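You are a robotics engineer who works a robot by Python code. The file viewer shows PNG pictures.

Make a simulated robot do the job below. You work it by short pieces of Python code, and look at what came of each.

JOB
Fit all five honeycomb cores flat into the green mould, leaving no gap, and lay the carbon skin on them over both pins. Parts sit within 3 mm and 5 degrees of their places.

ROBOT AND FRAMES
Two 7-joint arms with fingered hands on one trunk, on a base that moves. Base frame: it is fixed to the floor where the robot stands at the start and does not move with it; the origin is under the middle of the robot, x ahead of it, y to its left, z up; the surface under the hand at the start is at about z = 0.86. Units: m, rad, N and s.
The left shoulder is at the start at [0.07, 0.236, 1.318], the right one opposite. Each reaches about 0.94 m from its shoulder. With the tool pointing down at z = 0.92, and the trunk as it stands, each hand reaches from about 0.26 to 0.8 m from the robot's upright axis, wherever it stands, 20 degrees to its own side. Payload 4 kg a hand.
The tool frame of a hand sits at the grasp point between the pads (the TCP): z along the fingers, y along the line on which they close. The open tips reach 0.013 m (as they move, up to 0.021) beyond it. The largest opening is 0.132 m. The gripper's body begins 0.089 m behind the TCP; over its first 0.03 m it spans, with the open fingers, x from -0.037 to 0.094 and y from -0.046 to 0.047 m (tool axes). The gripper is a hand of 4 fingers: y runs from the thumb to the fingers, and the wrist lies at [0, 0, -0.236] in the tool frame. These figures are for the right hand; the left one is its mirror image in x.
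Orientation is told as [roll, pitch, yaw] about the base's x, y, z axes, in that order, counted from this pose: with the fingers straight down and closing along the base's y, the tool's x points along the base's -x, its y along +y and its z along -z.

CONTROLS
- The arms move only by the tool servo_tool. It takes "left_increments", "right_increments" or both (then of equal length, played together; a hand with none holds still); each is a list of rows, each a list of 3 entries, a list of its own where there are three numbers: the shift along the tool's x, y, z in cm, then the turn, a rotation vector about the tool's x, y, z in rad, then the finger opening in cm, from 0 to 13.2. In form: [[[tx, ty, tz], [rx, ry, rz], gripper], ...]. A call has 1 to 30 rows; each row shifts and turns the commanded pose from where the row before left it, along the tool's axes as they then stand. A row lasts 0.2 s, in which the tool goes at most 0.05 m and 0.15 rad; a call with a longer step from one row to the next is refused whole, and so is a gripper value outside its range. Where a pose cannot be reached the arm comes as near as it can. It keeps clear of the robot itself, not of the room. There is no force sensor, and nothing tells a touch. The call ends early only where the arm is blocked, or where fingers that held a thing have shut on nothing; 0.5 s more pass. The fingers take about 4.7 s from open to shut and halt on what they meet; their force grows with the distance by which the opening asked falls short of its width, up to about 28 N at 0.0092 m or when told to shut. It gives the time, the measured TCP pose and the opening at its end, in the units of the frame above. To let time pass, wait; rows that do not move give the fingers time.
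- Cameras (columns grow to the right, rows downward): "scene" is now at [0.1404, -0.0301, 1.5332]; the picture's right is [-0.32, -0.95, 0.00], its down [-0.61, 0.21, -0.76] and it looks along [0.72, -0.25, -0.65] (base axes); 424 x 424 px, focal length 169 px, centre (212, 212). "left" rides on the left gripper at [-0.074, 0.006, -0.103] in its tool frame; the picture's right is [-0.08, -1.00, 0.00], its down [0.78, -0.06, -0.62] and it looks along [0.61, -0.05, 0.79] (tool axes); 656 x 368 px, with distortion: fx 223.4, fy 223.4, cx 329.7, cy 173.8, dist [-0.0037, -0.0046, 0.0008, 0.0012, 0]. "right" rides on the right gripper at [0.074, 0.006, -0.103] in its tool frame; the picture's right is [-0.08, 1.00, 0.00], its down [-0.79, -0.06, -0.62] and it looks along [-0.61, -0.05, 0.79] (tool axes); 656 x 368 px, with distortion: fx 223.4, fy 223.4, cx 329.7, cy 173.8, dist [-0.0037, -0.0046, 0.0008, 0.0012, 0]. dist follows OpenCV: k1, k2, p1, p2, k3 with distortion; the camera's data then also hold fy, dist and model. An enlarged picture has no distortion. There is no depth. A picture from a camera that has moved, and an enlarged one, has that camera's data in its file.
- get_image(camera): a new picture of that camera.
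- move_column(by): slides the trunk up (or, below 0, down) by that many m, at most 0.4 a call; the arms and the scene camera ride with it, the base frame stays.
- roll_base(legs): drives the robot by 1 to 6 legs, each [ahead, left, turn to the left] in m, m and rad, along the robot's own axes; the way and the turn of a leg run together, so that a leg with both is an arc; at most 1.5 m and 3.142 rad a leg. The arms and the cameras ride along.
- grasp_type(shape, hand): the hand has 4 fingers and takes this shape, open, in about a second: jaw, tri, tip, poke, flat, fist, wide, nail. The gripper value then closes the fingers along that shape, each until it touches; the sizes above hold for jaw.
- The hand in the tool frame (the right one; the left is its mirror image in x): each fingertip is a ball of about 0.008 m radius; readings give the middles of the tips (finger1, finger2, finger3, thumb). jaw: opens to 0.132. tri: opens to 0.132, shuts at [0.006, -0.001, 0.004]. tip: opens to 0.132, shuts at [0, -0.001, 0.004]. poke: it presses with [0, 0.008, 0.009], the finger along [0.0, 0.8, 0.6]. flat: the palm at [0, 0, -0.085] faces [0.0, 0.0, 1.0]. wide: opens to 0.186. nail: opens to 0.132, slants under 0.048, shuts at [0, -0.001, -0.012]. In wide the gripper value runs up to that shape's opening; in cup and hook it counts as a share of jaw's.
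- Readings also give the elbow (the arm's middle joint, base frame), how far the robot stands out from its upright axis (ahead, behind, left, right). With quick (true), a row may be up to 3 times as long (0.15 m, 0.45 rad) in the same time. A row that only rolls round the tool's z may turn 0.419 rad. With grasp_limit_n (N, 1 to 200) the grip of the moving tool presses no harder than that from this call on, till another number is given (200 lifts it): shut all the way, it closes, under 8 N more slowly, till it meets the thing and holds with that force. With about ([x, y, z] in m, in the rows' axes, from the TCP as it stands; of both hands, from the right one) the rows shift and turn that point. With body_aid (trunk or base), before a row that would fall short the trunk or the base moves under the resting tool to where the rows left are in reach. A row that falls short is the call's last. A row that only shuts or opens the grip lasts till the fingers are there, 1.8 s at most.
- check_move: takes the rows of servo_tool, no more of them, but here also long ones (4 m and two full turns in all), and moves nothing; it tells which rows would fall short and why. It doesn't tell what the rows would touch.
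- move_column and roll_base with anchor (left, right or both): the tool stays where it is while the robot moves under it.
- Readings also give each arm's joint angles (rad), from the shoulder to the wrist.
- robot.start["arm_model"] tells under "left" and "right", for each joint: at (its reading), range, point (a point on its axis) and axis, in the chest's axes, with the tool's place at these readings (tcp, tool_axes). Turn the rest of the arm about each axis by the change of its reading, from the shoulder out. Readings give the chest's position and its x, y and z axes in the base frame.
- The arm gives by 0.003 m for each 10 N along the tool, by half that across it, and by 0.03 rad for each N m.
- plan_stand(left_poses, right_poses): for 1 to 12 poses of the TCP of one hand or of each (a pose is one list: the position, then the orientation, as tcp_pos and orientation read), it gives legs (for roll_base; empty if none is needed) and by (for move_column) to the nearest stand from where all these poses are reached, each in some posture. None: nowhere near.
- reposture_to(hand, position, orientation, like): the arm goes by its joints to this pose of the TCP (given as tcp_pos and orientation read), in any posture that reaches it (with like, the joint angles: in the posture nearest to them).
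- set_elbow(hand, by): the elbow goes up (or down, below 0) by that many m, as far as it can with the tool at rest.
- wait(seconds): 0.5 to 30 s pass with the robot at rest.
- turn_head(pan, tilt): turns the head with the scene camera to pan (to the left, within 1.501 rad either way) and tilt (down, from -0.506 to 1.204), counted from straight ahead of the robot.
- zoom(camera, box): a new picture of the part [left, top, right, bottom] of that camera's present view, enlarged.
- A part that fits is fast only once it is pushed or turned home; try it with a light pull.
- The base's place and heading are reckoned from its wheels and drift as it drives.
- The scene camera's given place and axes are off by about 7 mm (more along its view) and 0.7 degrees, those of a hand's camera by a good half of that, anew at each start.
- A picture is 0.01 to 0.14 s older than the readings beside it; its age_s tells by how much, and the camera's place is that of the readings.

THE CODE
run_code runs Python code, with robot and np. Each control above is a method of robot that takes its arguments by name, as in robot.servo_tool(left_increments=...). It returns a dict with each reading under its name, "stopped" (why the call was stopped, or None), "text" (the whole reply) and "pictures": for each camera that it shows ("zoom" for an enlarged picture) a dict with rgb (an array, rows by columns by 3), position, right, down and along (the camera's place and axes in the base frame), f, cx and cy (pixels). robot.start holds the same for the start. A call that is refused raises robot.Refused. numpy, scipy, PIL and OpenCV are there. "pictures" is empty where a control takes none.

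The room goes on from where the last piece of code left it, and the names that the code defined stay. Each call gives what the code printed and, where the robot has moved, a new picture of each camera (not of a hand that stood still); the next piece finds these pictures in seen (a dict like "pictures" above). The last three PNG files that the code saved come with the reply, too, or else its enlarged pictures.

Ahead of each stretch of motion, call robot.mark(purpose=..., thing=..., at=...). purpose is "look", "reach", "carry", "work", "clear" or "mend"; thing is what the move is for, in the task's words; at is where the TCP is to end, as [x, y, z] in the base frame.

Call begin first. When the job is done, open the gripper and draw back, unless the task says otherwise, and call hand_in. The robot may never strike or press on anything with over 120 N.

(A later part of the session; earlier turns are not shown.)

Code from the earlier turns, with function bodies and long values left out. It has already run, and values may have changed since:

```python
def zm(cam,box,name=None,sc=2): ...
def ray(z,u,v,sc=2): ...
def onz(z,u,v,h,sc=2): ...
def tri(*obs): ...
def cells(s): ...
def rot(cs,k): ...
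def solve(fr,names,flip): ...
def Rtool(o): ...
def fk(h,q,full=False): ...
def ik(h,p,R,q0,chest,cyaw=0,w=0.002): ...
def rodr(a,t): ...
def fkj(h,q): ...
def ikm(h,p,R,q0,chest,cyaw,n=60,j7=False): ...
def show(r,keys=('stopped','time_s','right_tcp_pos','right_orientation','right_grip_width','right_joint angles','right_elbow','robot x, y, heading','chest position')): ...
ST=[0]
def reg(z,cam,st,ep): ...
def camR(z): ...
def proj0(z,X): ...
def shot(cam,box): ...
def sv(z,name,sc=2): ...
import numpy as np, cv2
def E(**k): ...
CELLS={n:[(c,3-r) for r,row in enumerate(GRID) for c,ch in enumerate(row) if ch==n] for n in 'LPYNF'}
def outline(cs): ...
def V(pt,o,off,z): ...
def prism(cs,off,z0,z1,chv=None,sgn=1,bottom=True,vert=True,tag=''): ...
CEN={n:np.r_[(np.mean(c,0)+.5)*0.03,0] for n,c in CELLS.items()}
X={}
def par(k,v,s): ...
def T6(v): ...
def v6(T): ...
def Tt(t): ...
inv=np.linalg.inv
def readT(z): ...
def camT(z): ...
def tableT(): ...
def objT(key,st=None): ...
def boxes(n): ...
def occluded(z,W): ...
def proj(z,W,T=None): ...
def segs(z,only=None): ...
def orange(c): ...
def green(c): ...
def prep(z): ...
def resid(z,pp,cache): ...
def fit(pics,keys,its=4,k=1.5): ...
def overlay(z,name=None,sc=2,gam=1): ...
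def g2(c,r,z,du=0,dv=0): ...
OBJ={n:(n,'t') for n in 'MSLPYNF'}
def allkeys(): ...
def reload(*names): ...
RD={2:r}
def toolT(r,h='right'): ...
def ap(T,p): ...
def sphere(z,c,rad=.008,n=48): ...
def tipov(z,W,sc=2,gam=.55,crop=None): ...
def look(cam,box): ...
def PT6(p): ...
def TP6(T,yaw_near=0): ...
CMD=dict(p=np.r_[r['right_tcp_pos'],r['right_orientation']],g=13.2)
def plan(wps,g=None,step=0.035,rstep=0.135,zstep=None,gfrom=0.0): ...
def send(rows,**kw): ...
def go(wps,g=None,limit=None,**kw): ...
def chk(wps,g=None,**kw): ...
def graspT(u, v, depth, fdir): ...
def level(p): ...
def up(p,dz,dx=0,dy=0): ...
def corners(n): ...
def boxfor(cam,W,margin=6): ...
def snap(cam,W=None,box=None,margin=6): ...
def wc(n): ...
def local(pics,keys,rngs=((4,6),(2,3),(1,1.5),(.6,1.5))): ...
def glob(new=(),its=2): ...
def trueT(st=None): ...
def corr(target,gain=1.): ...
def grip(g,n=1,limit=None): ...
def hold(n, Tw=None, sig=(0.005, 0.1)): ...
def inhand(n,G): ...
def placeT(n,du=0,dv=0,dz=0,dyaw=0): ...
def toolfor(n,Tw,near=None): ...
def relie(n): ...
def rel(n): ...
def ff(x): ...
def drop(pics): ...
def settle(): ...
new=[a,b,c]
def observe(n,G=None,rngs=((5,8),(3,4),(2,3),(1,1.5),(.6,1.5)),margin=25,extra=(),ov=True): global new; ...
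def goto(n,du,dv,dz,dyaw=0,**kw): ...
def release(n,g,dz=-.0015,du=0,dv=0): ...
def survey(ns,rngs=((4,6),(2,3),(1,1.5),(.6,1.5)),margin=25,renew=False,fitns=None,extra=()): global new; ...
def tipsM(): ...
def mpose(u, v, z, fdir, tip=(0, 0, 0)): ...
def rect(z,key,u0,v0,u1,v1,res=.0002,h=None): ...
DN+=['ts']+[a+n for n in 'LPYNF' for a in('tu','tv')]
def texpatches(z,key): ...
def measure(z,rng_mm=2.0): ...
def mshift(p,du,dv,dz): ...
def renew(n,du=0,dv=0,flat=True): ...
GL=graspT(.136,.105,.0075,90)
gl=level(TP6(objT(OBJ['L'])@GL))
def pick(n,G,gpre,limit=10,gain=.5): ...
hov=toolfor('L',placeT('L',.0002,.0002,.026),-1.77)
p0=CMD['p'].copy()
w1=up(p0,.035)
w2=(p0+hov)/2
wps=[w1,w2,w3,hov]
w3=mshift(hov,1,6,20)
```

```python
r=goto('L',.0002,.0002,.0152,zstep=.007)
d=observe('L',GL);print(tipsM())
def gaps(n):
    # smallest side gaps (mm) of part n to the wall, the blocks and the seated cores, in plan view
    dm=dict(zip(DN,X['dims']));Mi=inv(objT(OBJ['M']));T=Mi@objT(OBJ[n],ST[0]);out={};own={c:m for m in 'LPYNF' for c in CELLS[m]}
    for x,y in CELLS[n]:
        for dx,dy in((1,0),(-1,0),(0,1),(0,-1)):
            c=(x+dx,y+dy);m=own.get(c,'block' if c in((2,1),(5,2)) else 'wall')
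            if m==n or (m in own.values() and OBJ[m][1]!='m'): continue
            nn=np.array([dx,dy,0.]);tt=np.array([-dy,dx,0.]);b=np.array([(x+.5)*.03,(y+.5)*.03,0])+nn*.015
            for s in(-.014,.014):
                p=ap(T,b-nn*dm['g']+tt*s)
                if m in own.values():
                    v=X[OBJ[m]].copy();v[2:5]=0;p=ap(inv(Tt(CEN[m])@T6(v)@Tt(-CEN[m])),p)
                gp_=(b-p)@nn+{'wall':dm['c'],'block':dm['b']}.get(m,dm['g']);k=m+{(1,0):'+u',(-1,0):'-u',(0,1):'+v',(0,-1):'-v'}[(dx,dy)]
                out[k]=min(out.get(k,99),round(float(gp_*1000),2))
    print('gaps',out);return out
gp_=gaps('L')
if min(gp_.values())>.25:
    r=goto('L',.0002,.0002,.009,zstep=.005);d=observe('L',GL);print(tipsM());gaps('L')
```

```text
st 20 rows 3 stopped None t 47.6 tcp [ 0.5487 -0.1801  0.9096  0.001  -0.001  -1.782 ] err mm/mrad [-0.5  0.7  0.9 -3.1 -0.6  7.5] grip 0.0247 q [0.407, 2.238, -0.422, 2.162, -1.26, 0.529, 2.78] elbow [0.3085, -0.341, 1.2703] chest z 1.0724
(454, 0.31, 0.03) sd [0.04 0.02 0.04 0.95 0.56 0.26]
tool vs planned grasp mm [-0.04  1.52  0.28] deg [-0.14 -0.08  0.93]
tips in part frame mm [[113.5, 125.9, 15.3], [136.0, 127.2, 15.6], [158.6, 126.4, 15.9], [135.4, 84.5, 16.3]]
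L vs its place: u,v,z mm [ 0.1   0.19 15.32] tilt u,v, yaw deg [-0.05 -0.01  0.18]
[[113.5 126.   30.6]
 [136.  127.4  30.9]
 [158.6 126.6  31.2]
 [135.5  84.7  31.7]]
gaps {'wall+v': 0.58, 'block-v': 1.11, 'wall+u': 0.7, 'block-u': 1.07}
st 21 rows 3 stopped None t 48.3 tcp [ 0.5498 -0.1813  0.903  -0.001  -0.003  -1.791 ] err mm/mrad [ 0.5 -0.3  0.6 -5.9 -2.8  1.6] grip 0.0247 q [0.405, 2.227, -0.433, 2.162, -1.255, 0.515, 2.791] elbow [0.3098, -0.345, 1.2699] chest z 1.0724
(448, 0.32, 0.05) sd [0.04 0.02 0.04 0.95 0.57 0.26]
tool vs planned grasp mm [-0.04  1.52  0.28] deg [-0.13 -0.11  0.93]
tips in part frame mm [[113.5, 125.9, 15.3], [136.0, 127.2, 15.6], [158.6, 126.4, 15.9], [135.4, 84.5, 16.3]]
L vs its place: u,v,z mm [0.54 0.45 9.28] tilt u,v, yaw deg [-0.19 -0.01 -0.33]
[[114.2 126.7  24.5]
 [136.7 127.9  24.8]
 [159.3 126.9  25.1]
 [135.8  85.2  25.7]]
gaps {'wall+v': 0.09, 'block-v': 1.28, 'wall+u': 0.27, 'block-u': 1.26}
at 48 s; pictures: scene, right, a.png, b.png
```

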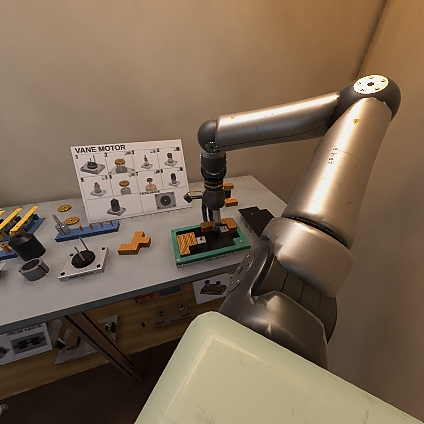

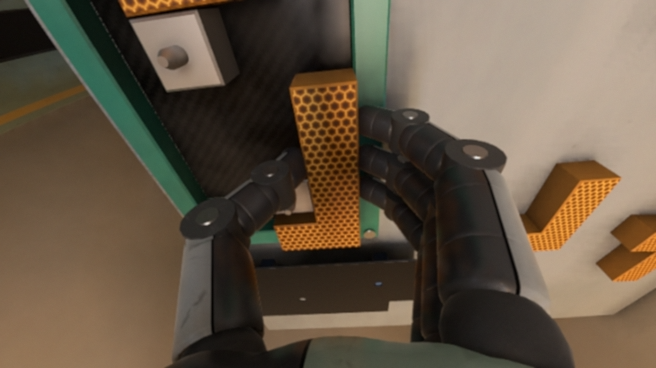

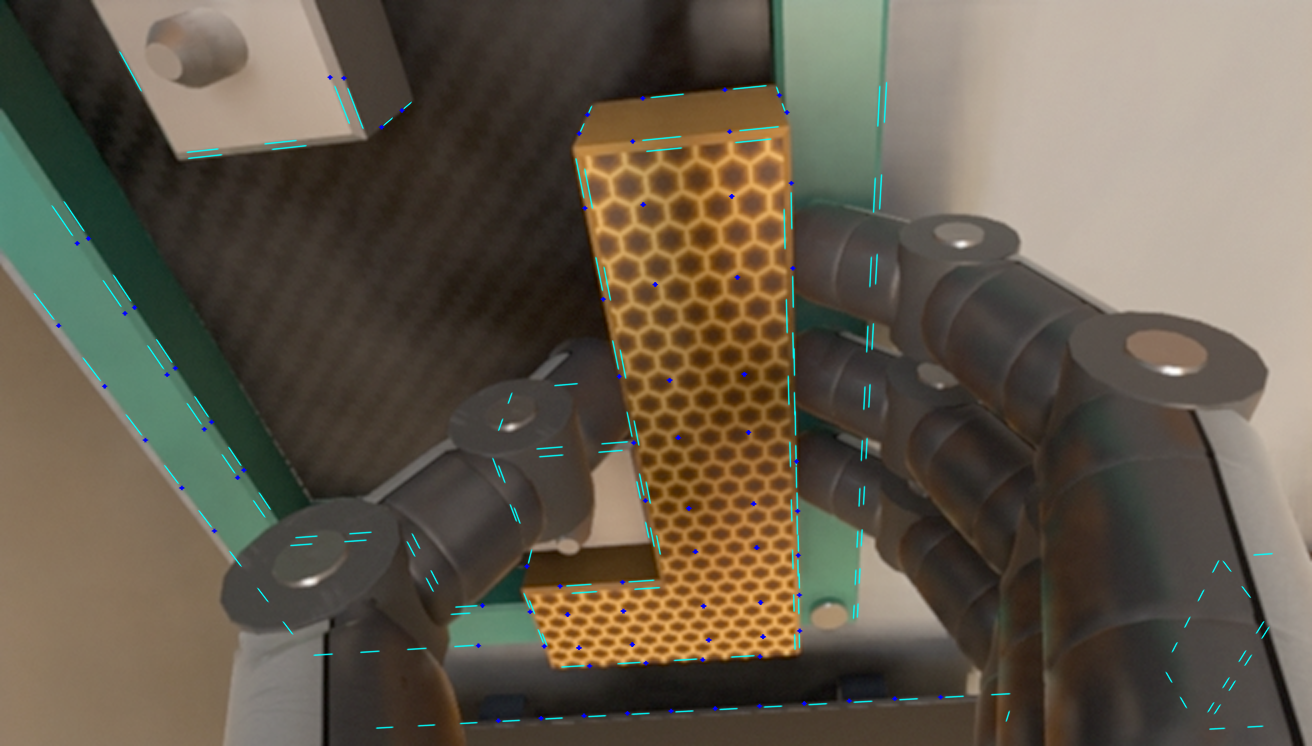

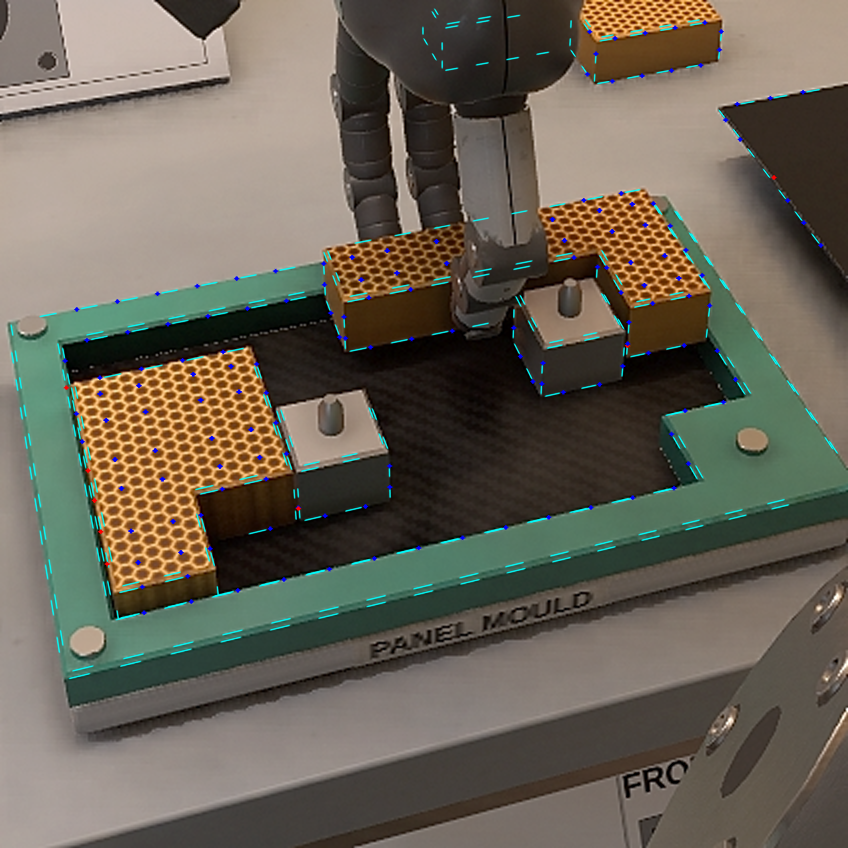

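```python
robot.mark(purpose='clear',thing='L-shaped honeycomb core',at=up(CMD['p'],.025)[:3].tolist())
r=release('L',4.0,dz=0)
survey('L');gaps('L');print(glob(new,1));rel('L');rel('P')
GF=graspT(.165,.0565,.0075,180)
gf=level(TP6(objT(OBJ['F'])@GF));print(gf,np.degrees(gf[5]))
p0=CMD['p'].copy();w1=level(up(p0,.028));w1[5]+=.03
w2=level((p0+gf)/2);w2[2]=.945
w3=up(gf,.05,-.004,-.008);w3[5]-=.1
wps=[w1,w2,w3,up(gf,.03)];chk(wps+[gf],10,rstep=.145)
```

```text
L vs its place: u,v,z mm [0.54 0.45 9.28] tilt u,v, yaw deg [-0.19 -0.01 -0.33]
st 22 None 49.7 [0.5498, -0.1813, 0.9033] 0.0388 [[0.023, 0.0281, 0.0059], [-0.0002, 0.0274, 0.0056], [-0.0229, 0.0283, 0.0059], [0.0004, -0.0299, 0.004]]
(451, 0.31, 0.05)
L vs its place: u,v,z mm [-0.09  0.83 -0.31] tilt u,v, yaw deg [0.03 0.11 0.11]
gaps {'wall+v': 0.0, 'block-v': 1.76, 'wall+u': 0.94, 'block-u': 0.87}
(9488, 0.32, 0.04)
L vs its place: u,v,z mm [-0.07  0.84 -0.3 ] tilt u,v, yaw deg [0.04 0.11 0.1 ]
P vs its place: u,v,z mm [-0.47 -0.17 -0.29] tilt u,v, yaw deg [0.1  0.05 0.48]
[0.6251 0.092  0.8801 0.     0.     1.1242] 64.4130600871732
23 every row is in reach
right fingertips at the last pose, as now bent (base frame): [[0.59, 0.083, 0.874], [0.6, 0.103, 0.874], [0.61, 0.124, 0.875], [0.652, 0.078, 0.876]]
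at 50 s; pictures: scene, right, a.png, b.png
```

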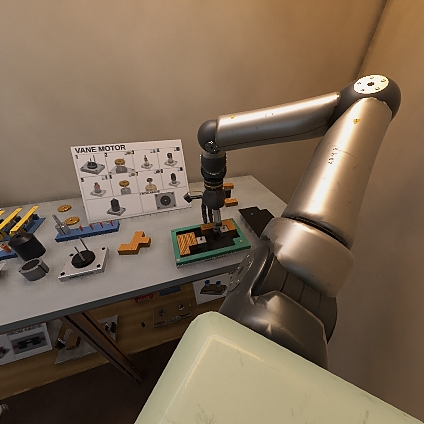

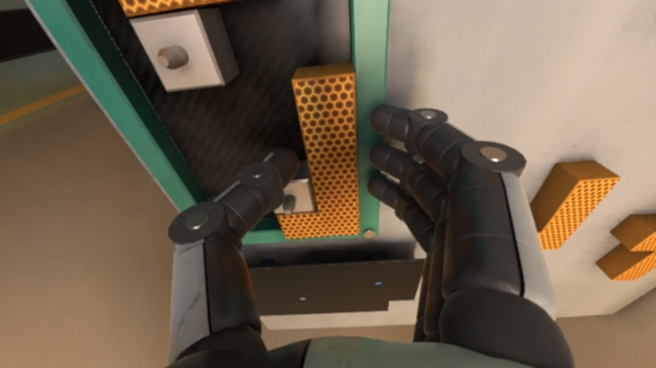

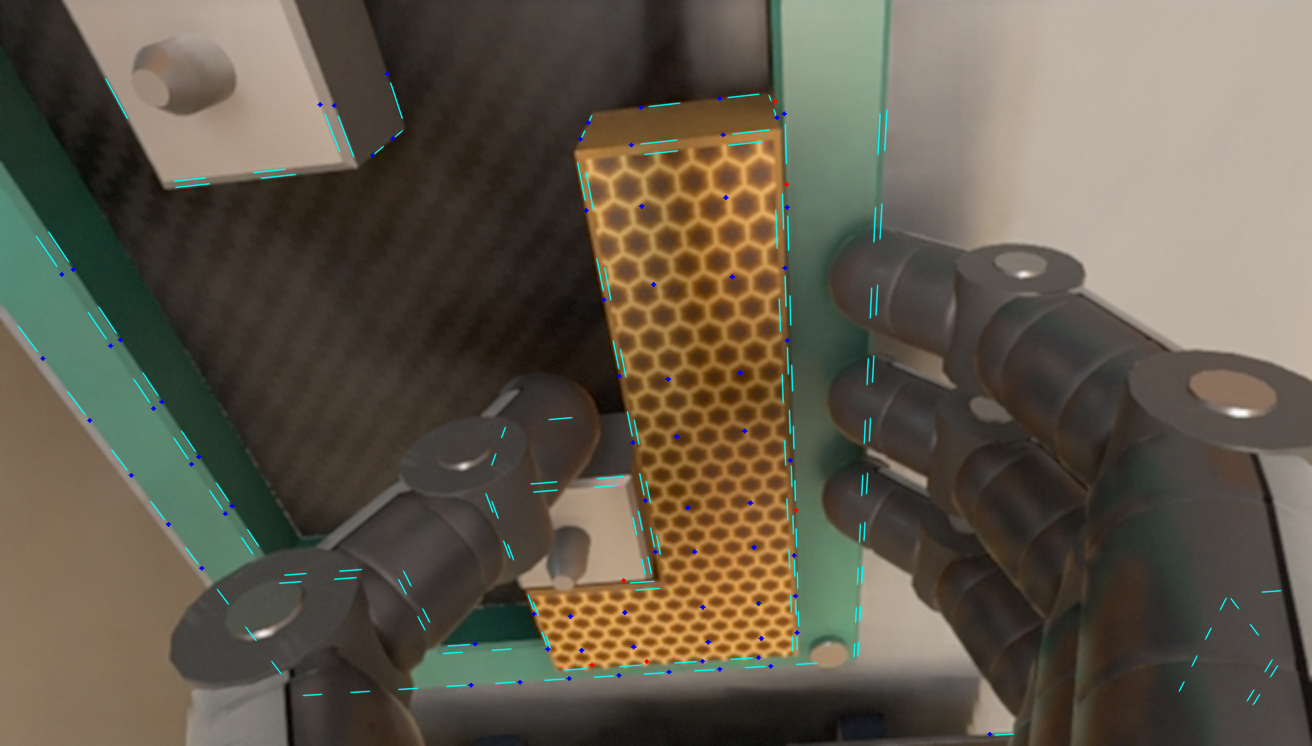

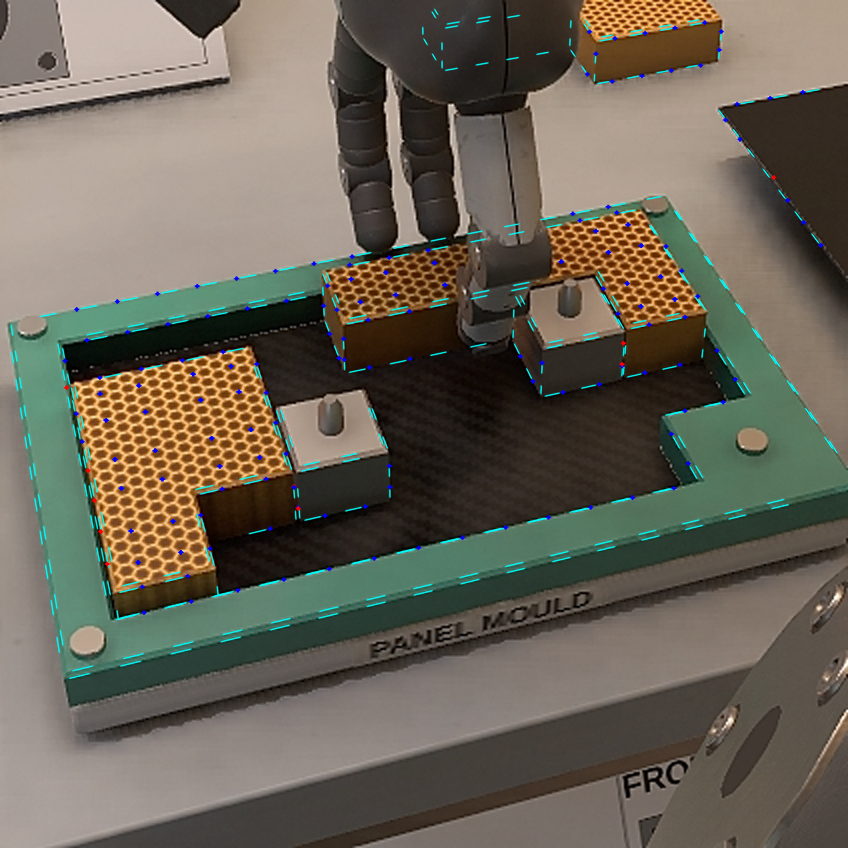

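```python
robot.mark(purpose='reach',thing='F-shaped honeycomb core',at=gf[:3].tolist())
r=go(wps,10.2,rstep=.145,zstep=.018,gfrom=.15)
survey('F',fitns='');print(glob(new,1))
print('tool off the grasp (tool axes)',v6(inv(objT(OBJ['F'])@GF)@trueT())*1000)
```

```text
st 23 rows 24 stopped None t 55.1 tcp [ 0.6238  0.0929  0.9097  0.003  -0.004   1.128 ] err mm/mrad [-1.3  0.9 -0.4  3.  -4.   3.8] grip 0.1003 q [-0.607, 2.45, 0.578, 1.801, -1.148, 0.609, 0.351] elbow [0.4612, -0.1518, 1.2842] chest z 1.073
(329, 0.24, 0.03)
(9816, 0.31, 0.04)
tool off the grasp (tool axes) [  0.2128   1.6796 -30.4756  -2.7861  -2.8507  -2.5511]
at 55 s; pictures: scene, right, a.png, b.png
```

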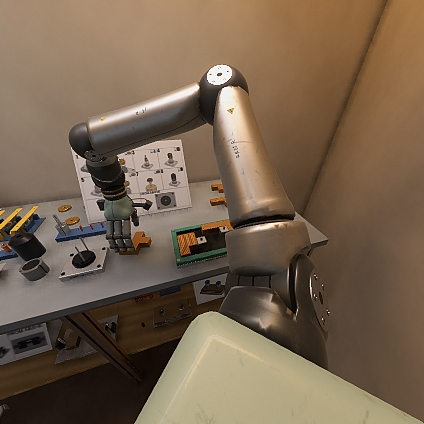

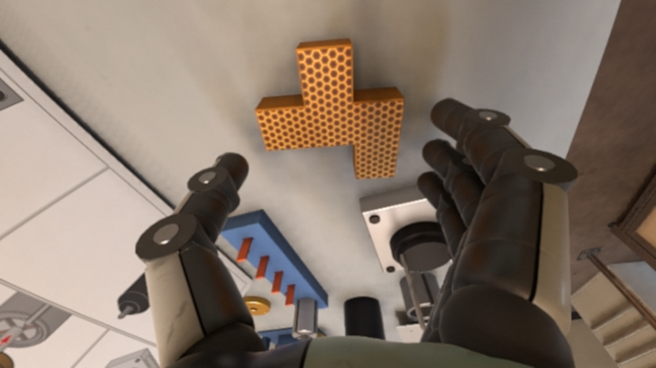

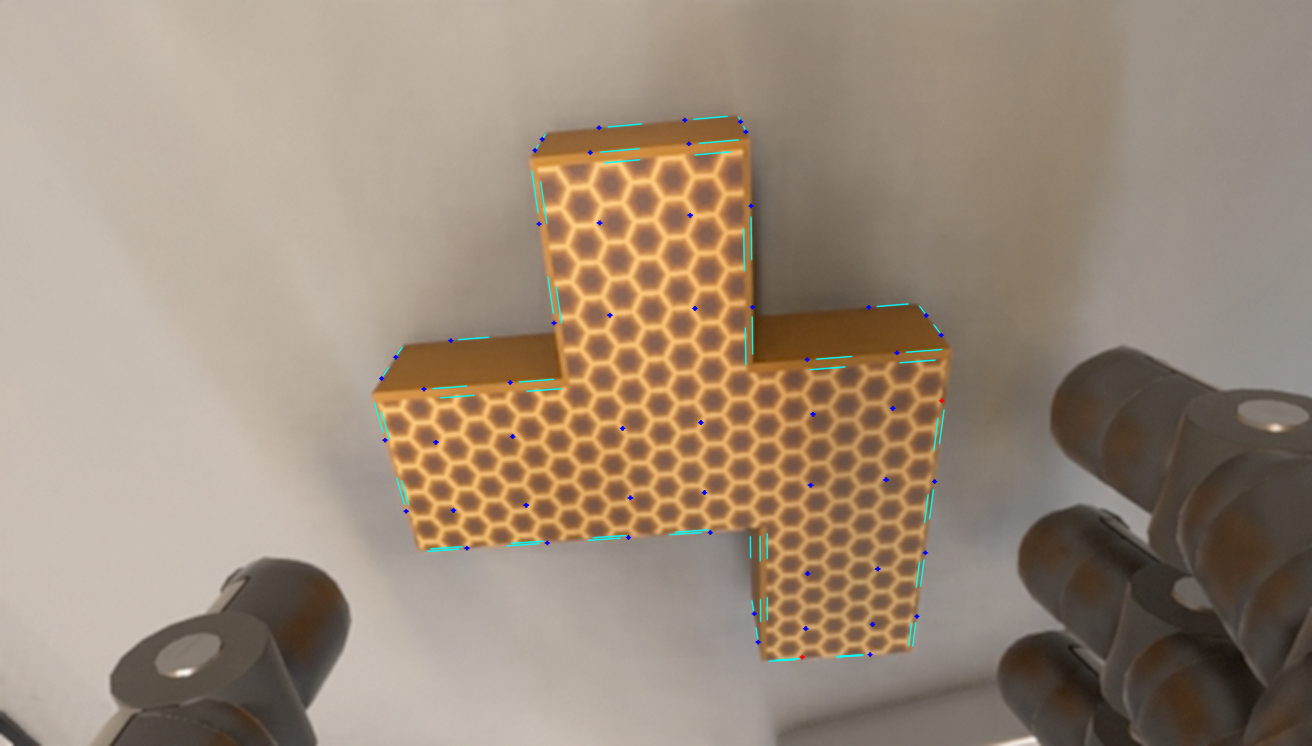

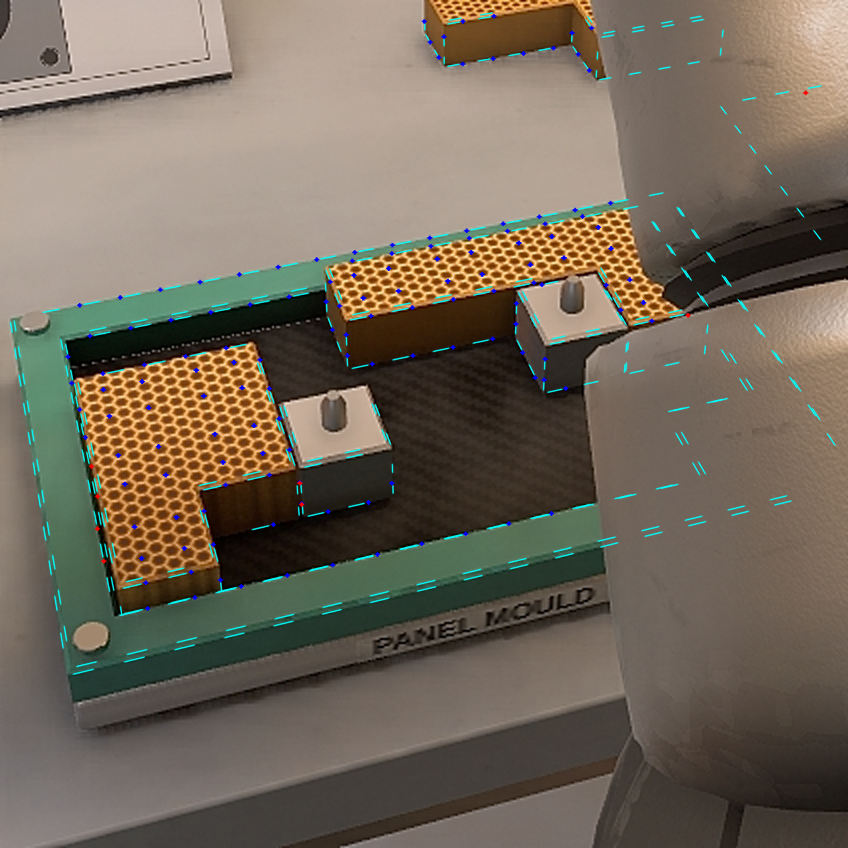

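```python
GF=graspT(.165,.0563,.0075,180)
r=pick('F',GF,9.8)
hov=toolfor('F',placeT('F',.0002,0,.026),-.2);print(hov)
p0=CMD['p'].copy()
w1=up(p0,.035,-.003,-.006);w1[5]-=.03
w2=(p0+hov)/2;w2[2]=.946;w2[:2]=p0[:2]*.65+hov[:2]*.35;w2[5]=p0[5]*.65+hov[5]*.35
w3=mshift(hov,-8,0,21);w3[5]+=.05
wps=[w1,w2,w3,up(hov,.011),hov];chk(wps+[up(hov,-.018)],rstep=.145,zstep=.018)
```

```text
st 24 rows 3 stopped None t 56.2 tcp [ 0.6237  0.0921  0.8809 -0.005   0.      1.124 ] err mm/mrad [-1.  -0.   1.  -3.2 -1.3  1.1] grip 0.0974 q [-0.693, 2.405, 0.641, 1.819, -1.171, 0.52, 0.361] elbow [0.478, -0.1553, 1.2687] chest z 1.0731
st 25 grip 0.082 None t 58.3 [0.623, 0.0924, 0.8798] [[0.0231, 0.0495, 0.0052], [-0.0001, 0.0495, 0.0053], [-0.0238, 0.0486, 0.0043], [0.0003, -0.0534, 0.0026]]
(318, 0.22, 0.04) sd [0.02 0.03 0.03 0.91 0.72 0.34]
tool vs planned grasp mm [-0.15  2.51 -0.17] deg [0.63 0.19 0.22]
tips in part frame mm [[113.0, 33.5, 15.2], [113.1, 56.7, 15.0], [114.0, 80.4, 15.9], [215.9, 55.9, 18.8]]
F vs its place: u,v,z mm [-296.1    71.85  -13.4 ] tilt u,v, yaw deg [-0.2   0.45 76.11]
[ 0.4952 -0.1983  0.9208 -0.011   0.0042 -0.2034]
15 every row is in reach
right fingertips at the last pose, as now bent (base frame): [[0.483, -0.147, 0.897], [0.505, -0.151, 0.897], [0.528, -0.156, 0.897], [0.485, -0.251, 0.9]]
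at 58 s; pictures: scene, right, a.png, b.png
```

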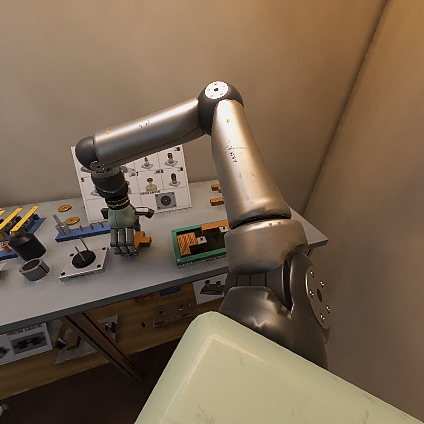

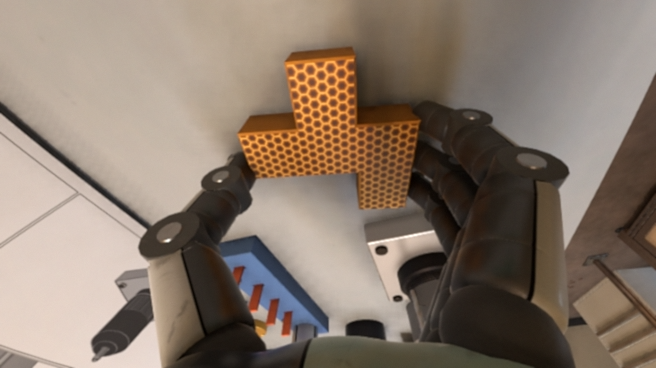

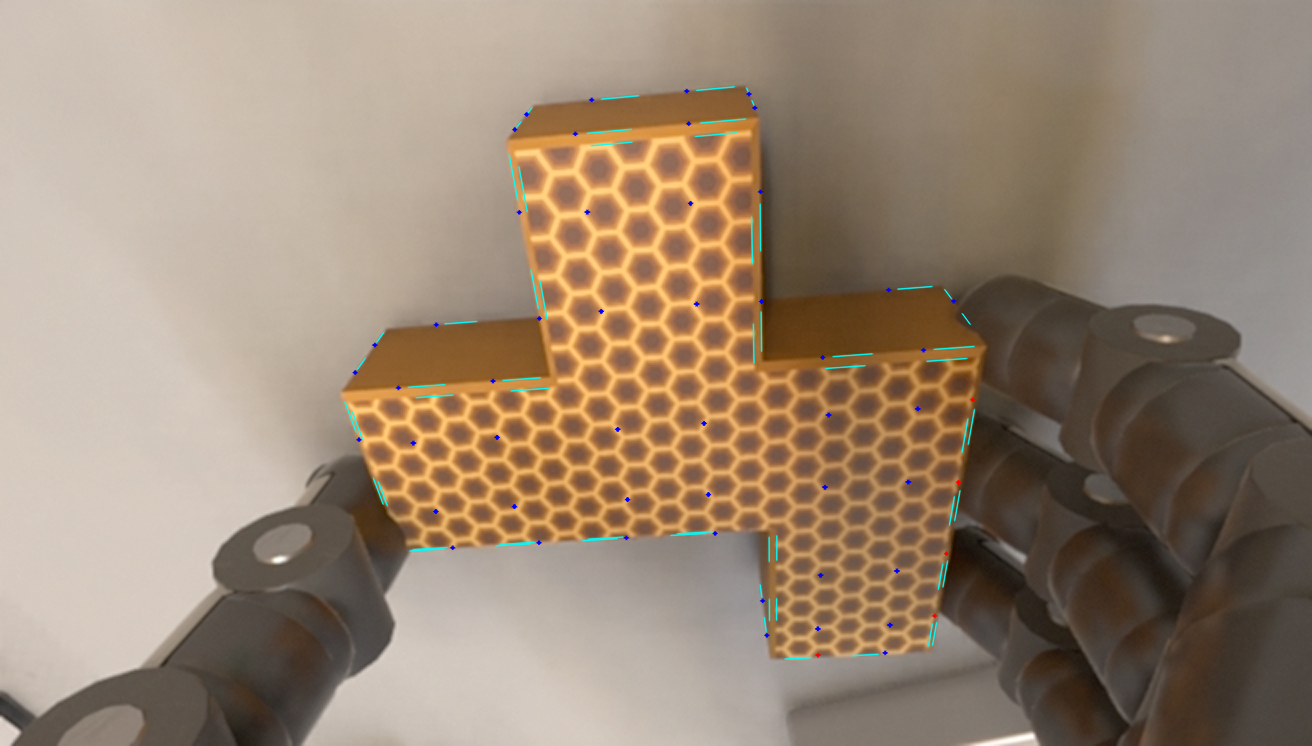

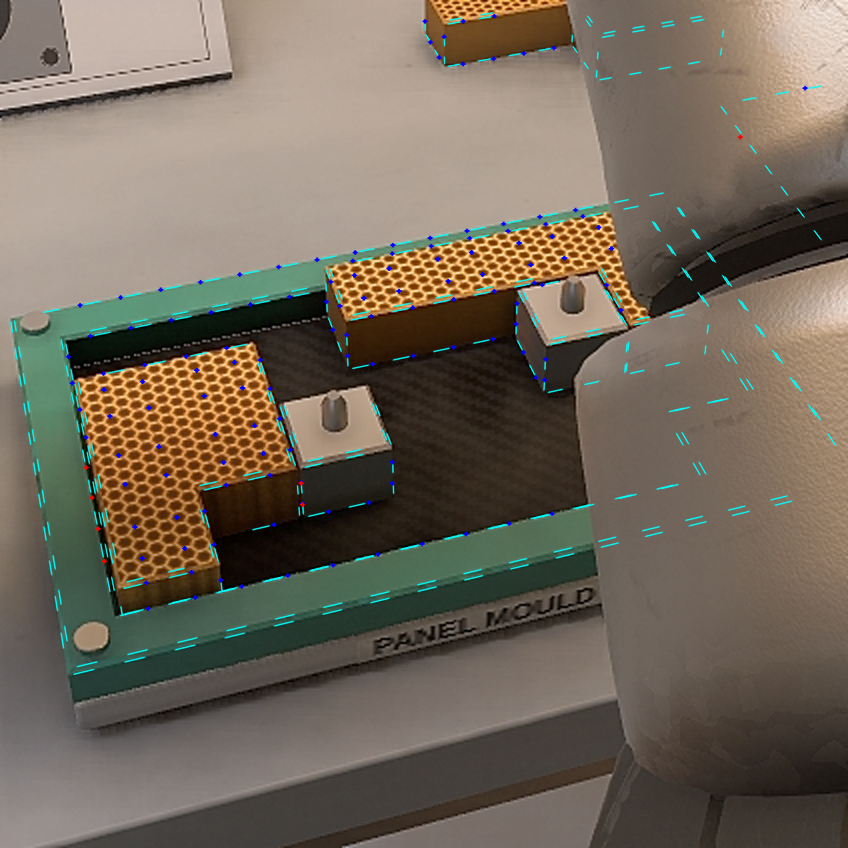

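```python
robot.mark(purpose='carry',thing='F-shaped honeycomb core',at=up(hov,-.017)[:3].tolist())
r=go([up(p0,.012,-.0005,-.001)],zstep=.012)
observe('F',GF);print(r['right_fingertips'])
```

```text
st 26 rows 3 stopped None t 59.4 tcp [ 0.6232  0.0913  0.892  -0.005   0.      1.124 ] err mm/mrad [-1.   0.2  0.1 -3.2 -1.3  1.1] grip 0.082 q [-0.668, 2.409, 0.639, 1.813, -1.189, 0.543, 0.351] elbow [0.4706, -0.1556, 1.2732] chest z 1.073
(312, 0.21, 0.04) sd [0.02 0.03 0.03 0.92 0.73 0.34]
tool vs planned grasp mm [-0.18  2.49 -0.17] deg [0.65 0.22 0.23]
tips in part frame mm [[113.0, 33.6, 15.2], [113.1, 56.8, 15.0], [114.1, 80.5, 15.9], [215.9, 56.0, 18.8]]
F vs its place: u,v,z mm [-294.11   73.51   -1.85] tilt u,v, yaw deg [ 0.06  0.39 76.07]
[[0.0231, 0.0495, 0.0052], [-0.0001, 0.0495, 0.0053], [-0.0238, 0.0486, 0.0043], [0.0003, -0.0534, 0.0026]]
at 59 s; pictures: scene, right, a.png, b.png
```

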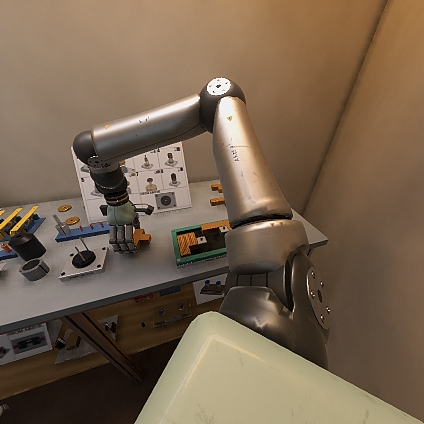

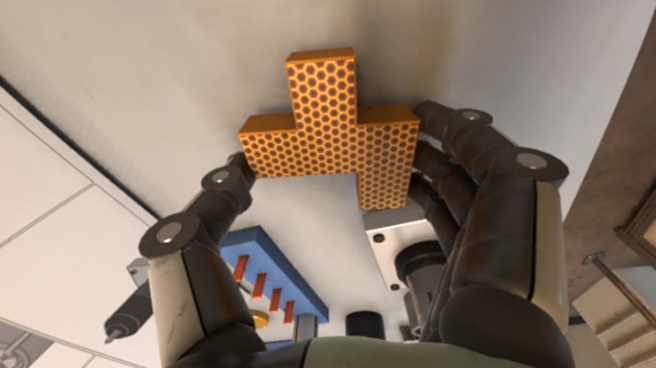

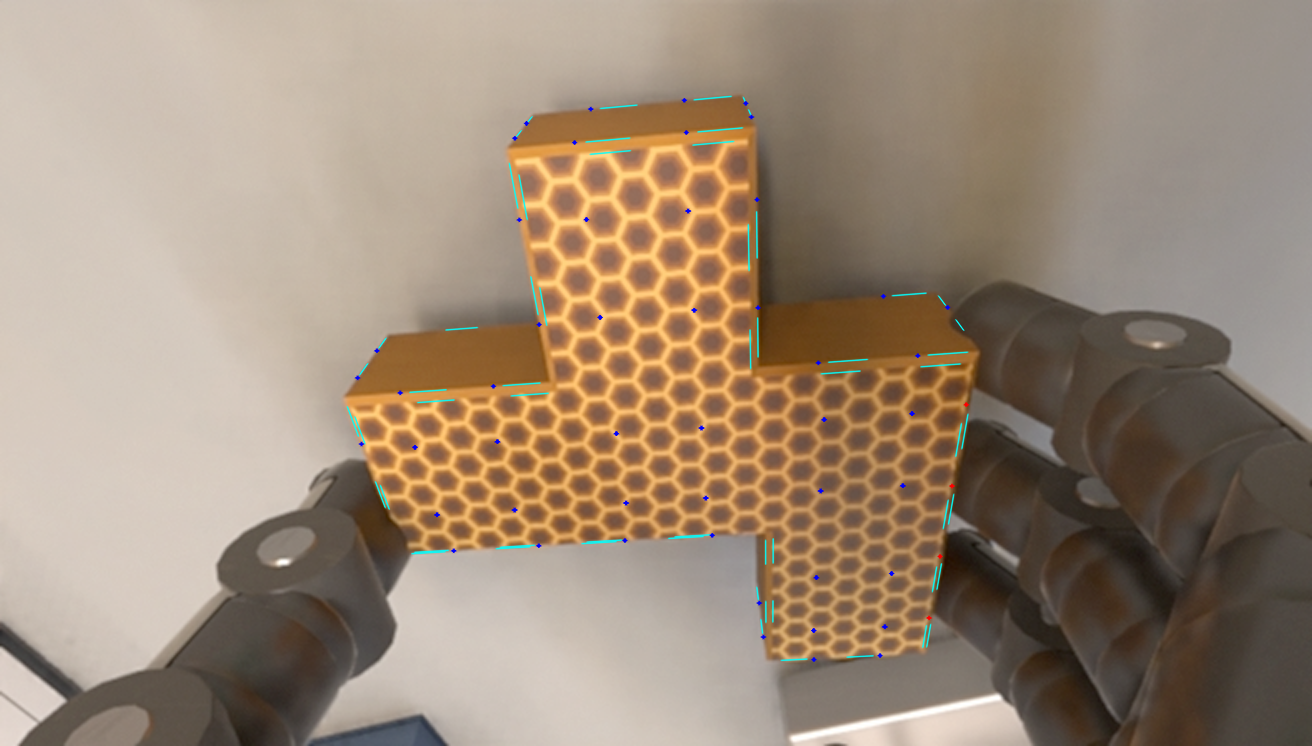

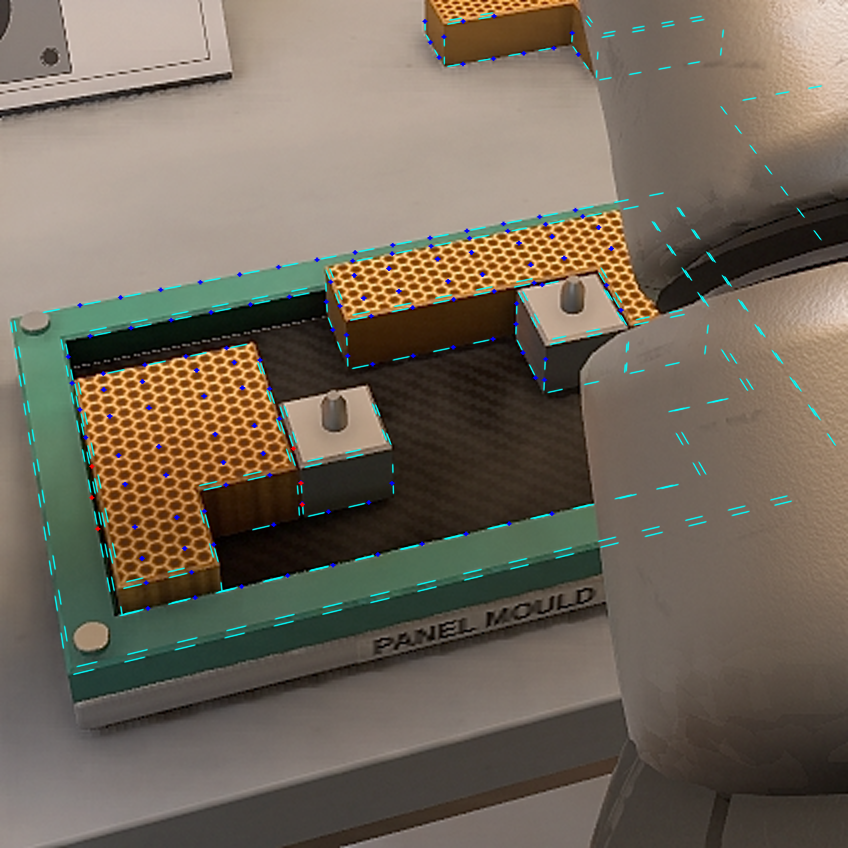

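```python
ST[0]+=1;RD[ST[0]]=r
observe('F',GF,ov=False)
```

```text
(313, 0.21, 0.04) sd [0.02 0.03 0.03 0.91 0.73 0.34]
tool vs planned grasp mm [-0.17  2.49 -0.17] deg [0.65 0.23 0.22]
tips in part frame mm [[113.0, 33.5, 15.2], [113.1, 56.7, 15.0], [114.1, 80.4, 15.9], [215.9, 56.0, 18.8]]
F vs its place: u,v,z mm [-294.12   73.52   -1.85] tilt u,v, yaw deg [ 0.07  0.39 76.07]
at 59 s; pictures: 220_zoom.png, 221_zoom.png, 223_zoom.png
```

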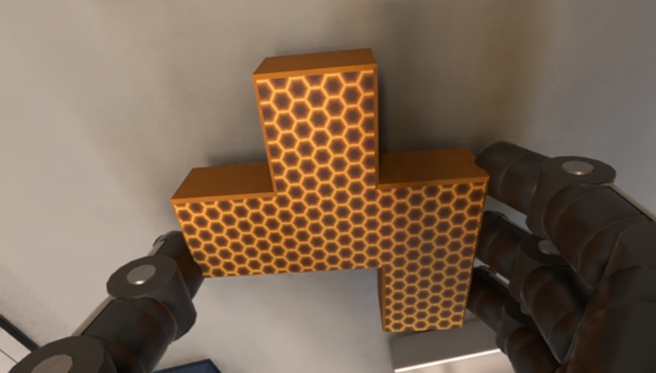

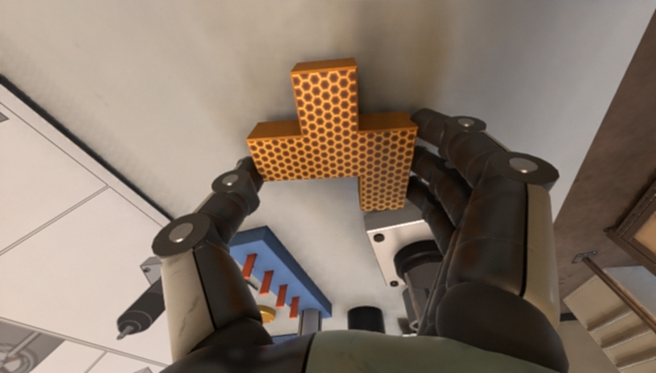

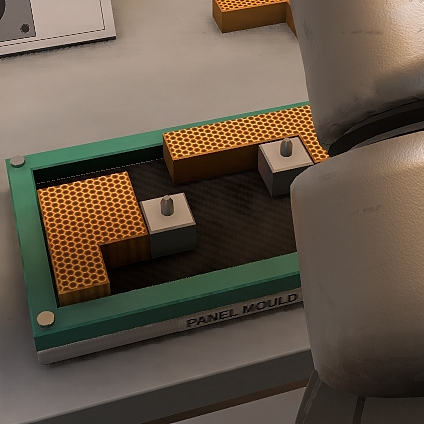

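```python
drop(new)
r=go(wps,rstep=.145,zstep=.018)
observe('F',GF);print(tipsM());gaps('F')
```

```text
st 28 rows 13 stopped None t 62.4 tcp [ 0.4954 -0.1993  0.9209 -0.01    0.006  -0.197 ] err mm/mrad [ 0.2 -1.   0.1  1.   1.8  6.4] grip 0.0819 q [0.611, 2.328, -0.541, 2.306, -1.293, 0.572, 1.183] elbow [0.2547, -0.3615, 1.2722] chest z 1.0726
(535, 0.36, 0.05) sd [0.01 0.03 0.03 0.78 0.64 0.34]
tool vs planned grasp mm [-0.21  2.5  -0.14] deg [0.65 0.12 0.21]
tips in part frame mm [[113.0, 33.6, 15.1], [113.1, 56.8, 14.9], [114.0, 80.5, 15.9], [215.9, 56.0, 18.8]]
F vs its place: u,v,z mm [ 2.2   2.17 26.86] tilt u,v, yaw deg [-0.01  0.14  0.29]
[[115.3  35.5  42.1]
 [115.2  58.7  41.9]
 [116.1  82.4  42.9]
 [218.1  58.5  45.5]]
gaps {'block+u': -1.21, 'L+v': -0.54, 'block+v': -1.36, 'wall+u': -1.51, 'wall-v': 3.04}
at 62 s; pictures: scene, right, a.png, b.png
```

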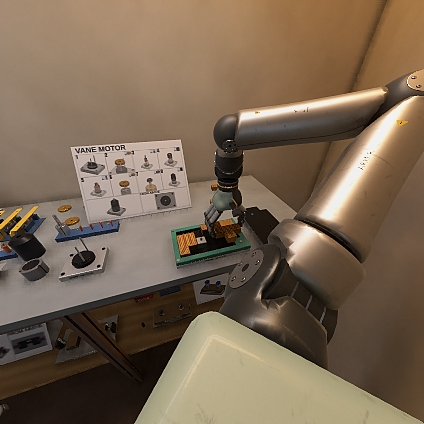

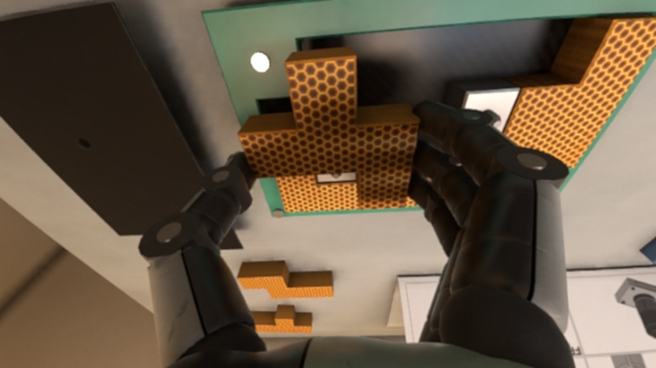

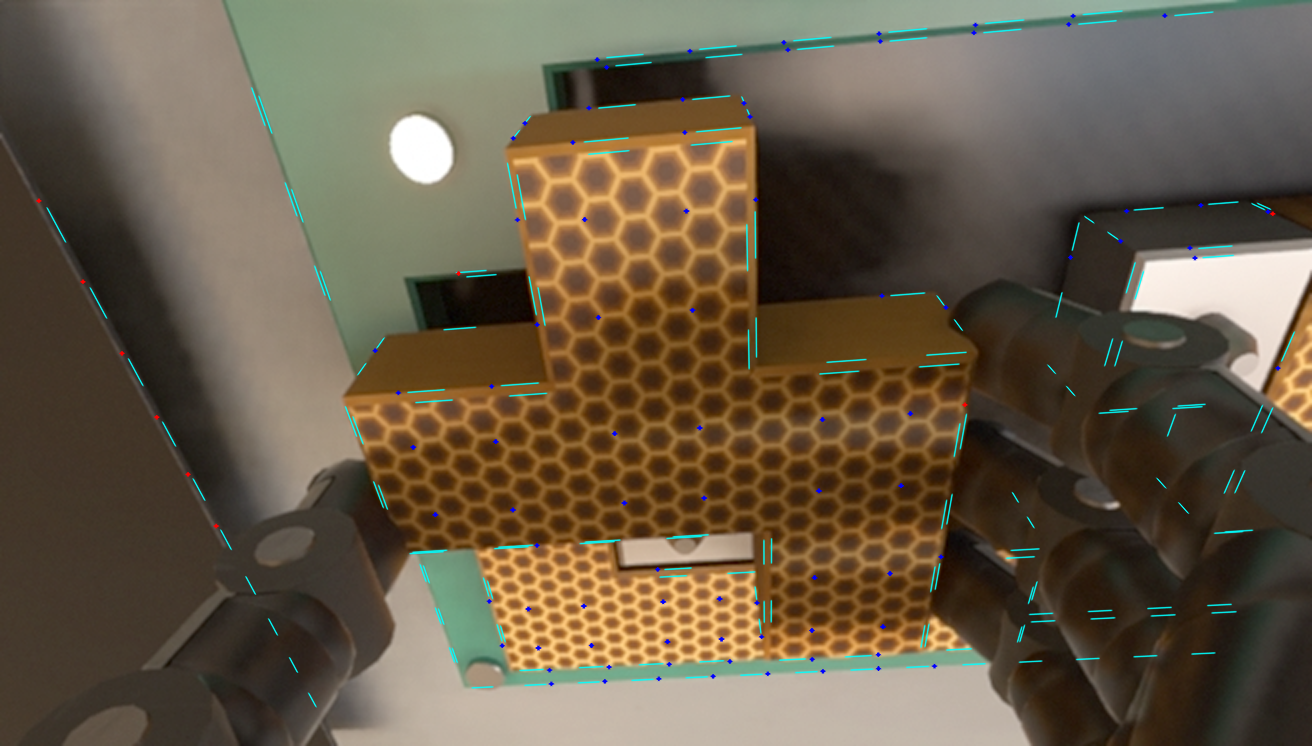

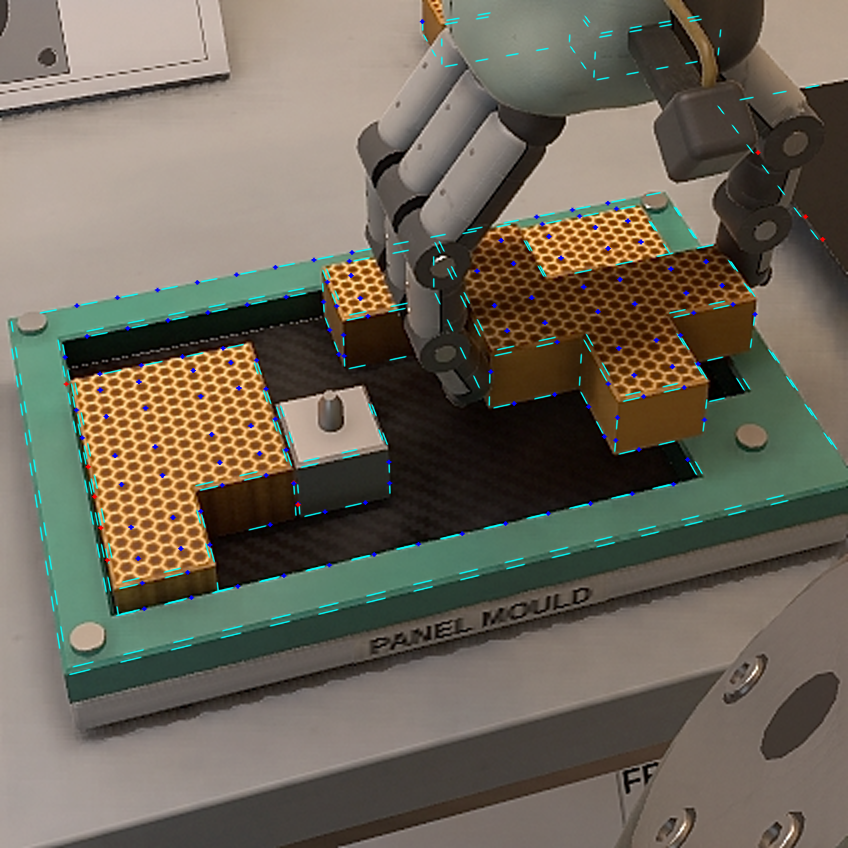

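```python
def goto(n,du,dv,dz,dyaw=0,first=.0015,zstep=.006,again=.5):
    t=corr(toolfor(n,placeT(n,du,dv,dz,dyaw)));p0=CMD['p'].copy();t[3:]=p0[3:]+again*(t[3:]-p0[3:])
    h=p0[2]-t[2];zs=[h] if h<=first*1.5 else np.linspace(first,h,int(np.ceil((h-first)/zstep))+1)
    rows=[];Tp=PT6(p0)
    for zz in zs:
        q=t.copy();q[2]=p0[2]-zz;T=PT6(q);d=v6(inv(Tp)@T);Tp=T;rows.append([(d[:3]*100).tolist(),d[3:].tolist(),float(CMD['g'])])
    r=send(rows);CMD['p']=t;print('st',ST[0],len(rows),r['stopped'],r['time_s'],'step',((t-p0)*1000).round(1),r['right_grip_width']);return r
r=goto('F',-.0002,-.0002,.0152,zstep=.004)
d=observe('F',GF);print(tipsM());gp_=gaps('F')
if min(gp_.values())>.1:
    r=goto('F',.0002,0,.0075,zstep=.004,first=.001);d=observe('F',GF);print(tipsM());gaps('F')
```

```text
st 29 4 None 63.6 step [ -1.9   2.8 -11.6  -1.2  -0.1  -2.6] 0.0819
(558, 0.36, 0.05) sd [0.01 0.03 0.03 0.8  0.63 0.34]
tool vs planned grasp mm [-0.21  2.49 -0.13] deg [0.65 0.11 0.22]
tips in part frame mm [[113.0, 33.6, 15.1], [113.1, 56.8, 14.9], [114.1, 80.5, 15.9], [215.9, 56.0, 18.8]]
F vs its place: u,v,z mm [-1.21 -0.42 14.4 ] tilt u,v, yaw deg [-0.09  0.17 -0.14]
[[111.8  33.3  29.6]
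 [111.9  56.5  29.5]
 [113.   80.2  30.4]
 [214.8  55.5  33. ]]
gaps {'block+u': 2.01, 'L+v': 2.03, 'block+v': 1.31, 'wall+u': 2.09, 'wall-v': 0.37}
st 30 3 None 64.5 step [ 0.1 -1.4 -6.9 -1.5 -0.8  1.2] 0.0819
(516, 0.34, 0.06) sd [0.02 0.03 0.03 0.79 0.64 0.34]
tool vs planned grasp mm [-0.2   2.49 -0.13] deg [0.63 0.13 0.21]
tips in part frame mm [[113.0, 33.6, 15.1], [113.1, 56.8, 15.0], [114.0, 80.5, 15.9], [215.9, 56.0, 18.8]]
F vs its place: u,v,z mm [0.47 0.34 7.95] tilt u,v, yaw deg [-0.09  0.15 -0.14]
[[113.5  34.   23.2]
 [113.6  57.2  23. ]
 [114.6  80.9  23.9]
 [216.5  56.2  26.6]]
gaps {'block+u': 0.33, 'L+v': 1.28, 'block+v': 0.55, 'wall+u': 0.41, 'wall-v': 1.13}
at 65 s; pictures: scene, right, a.png, b.png
```

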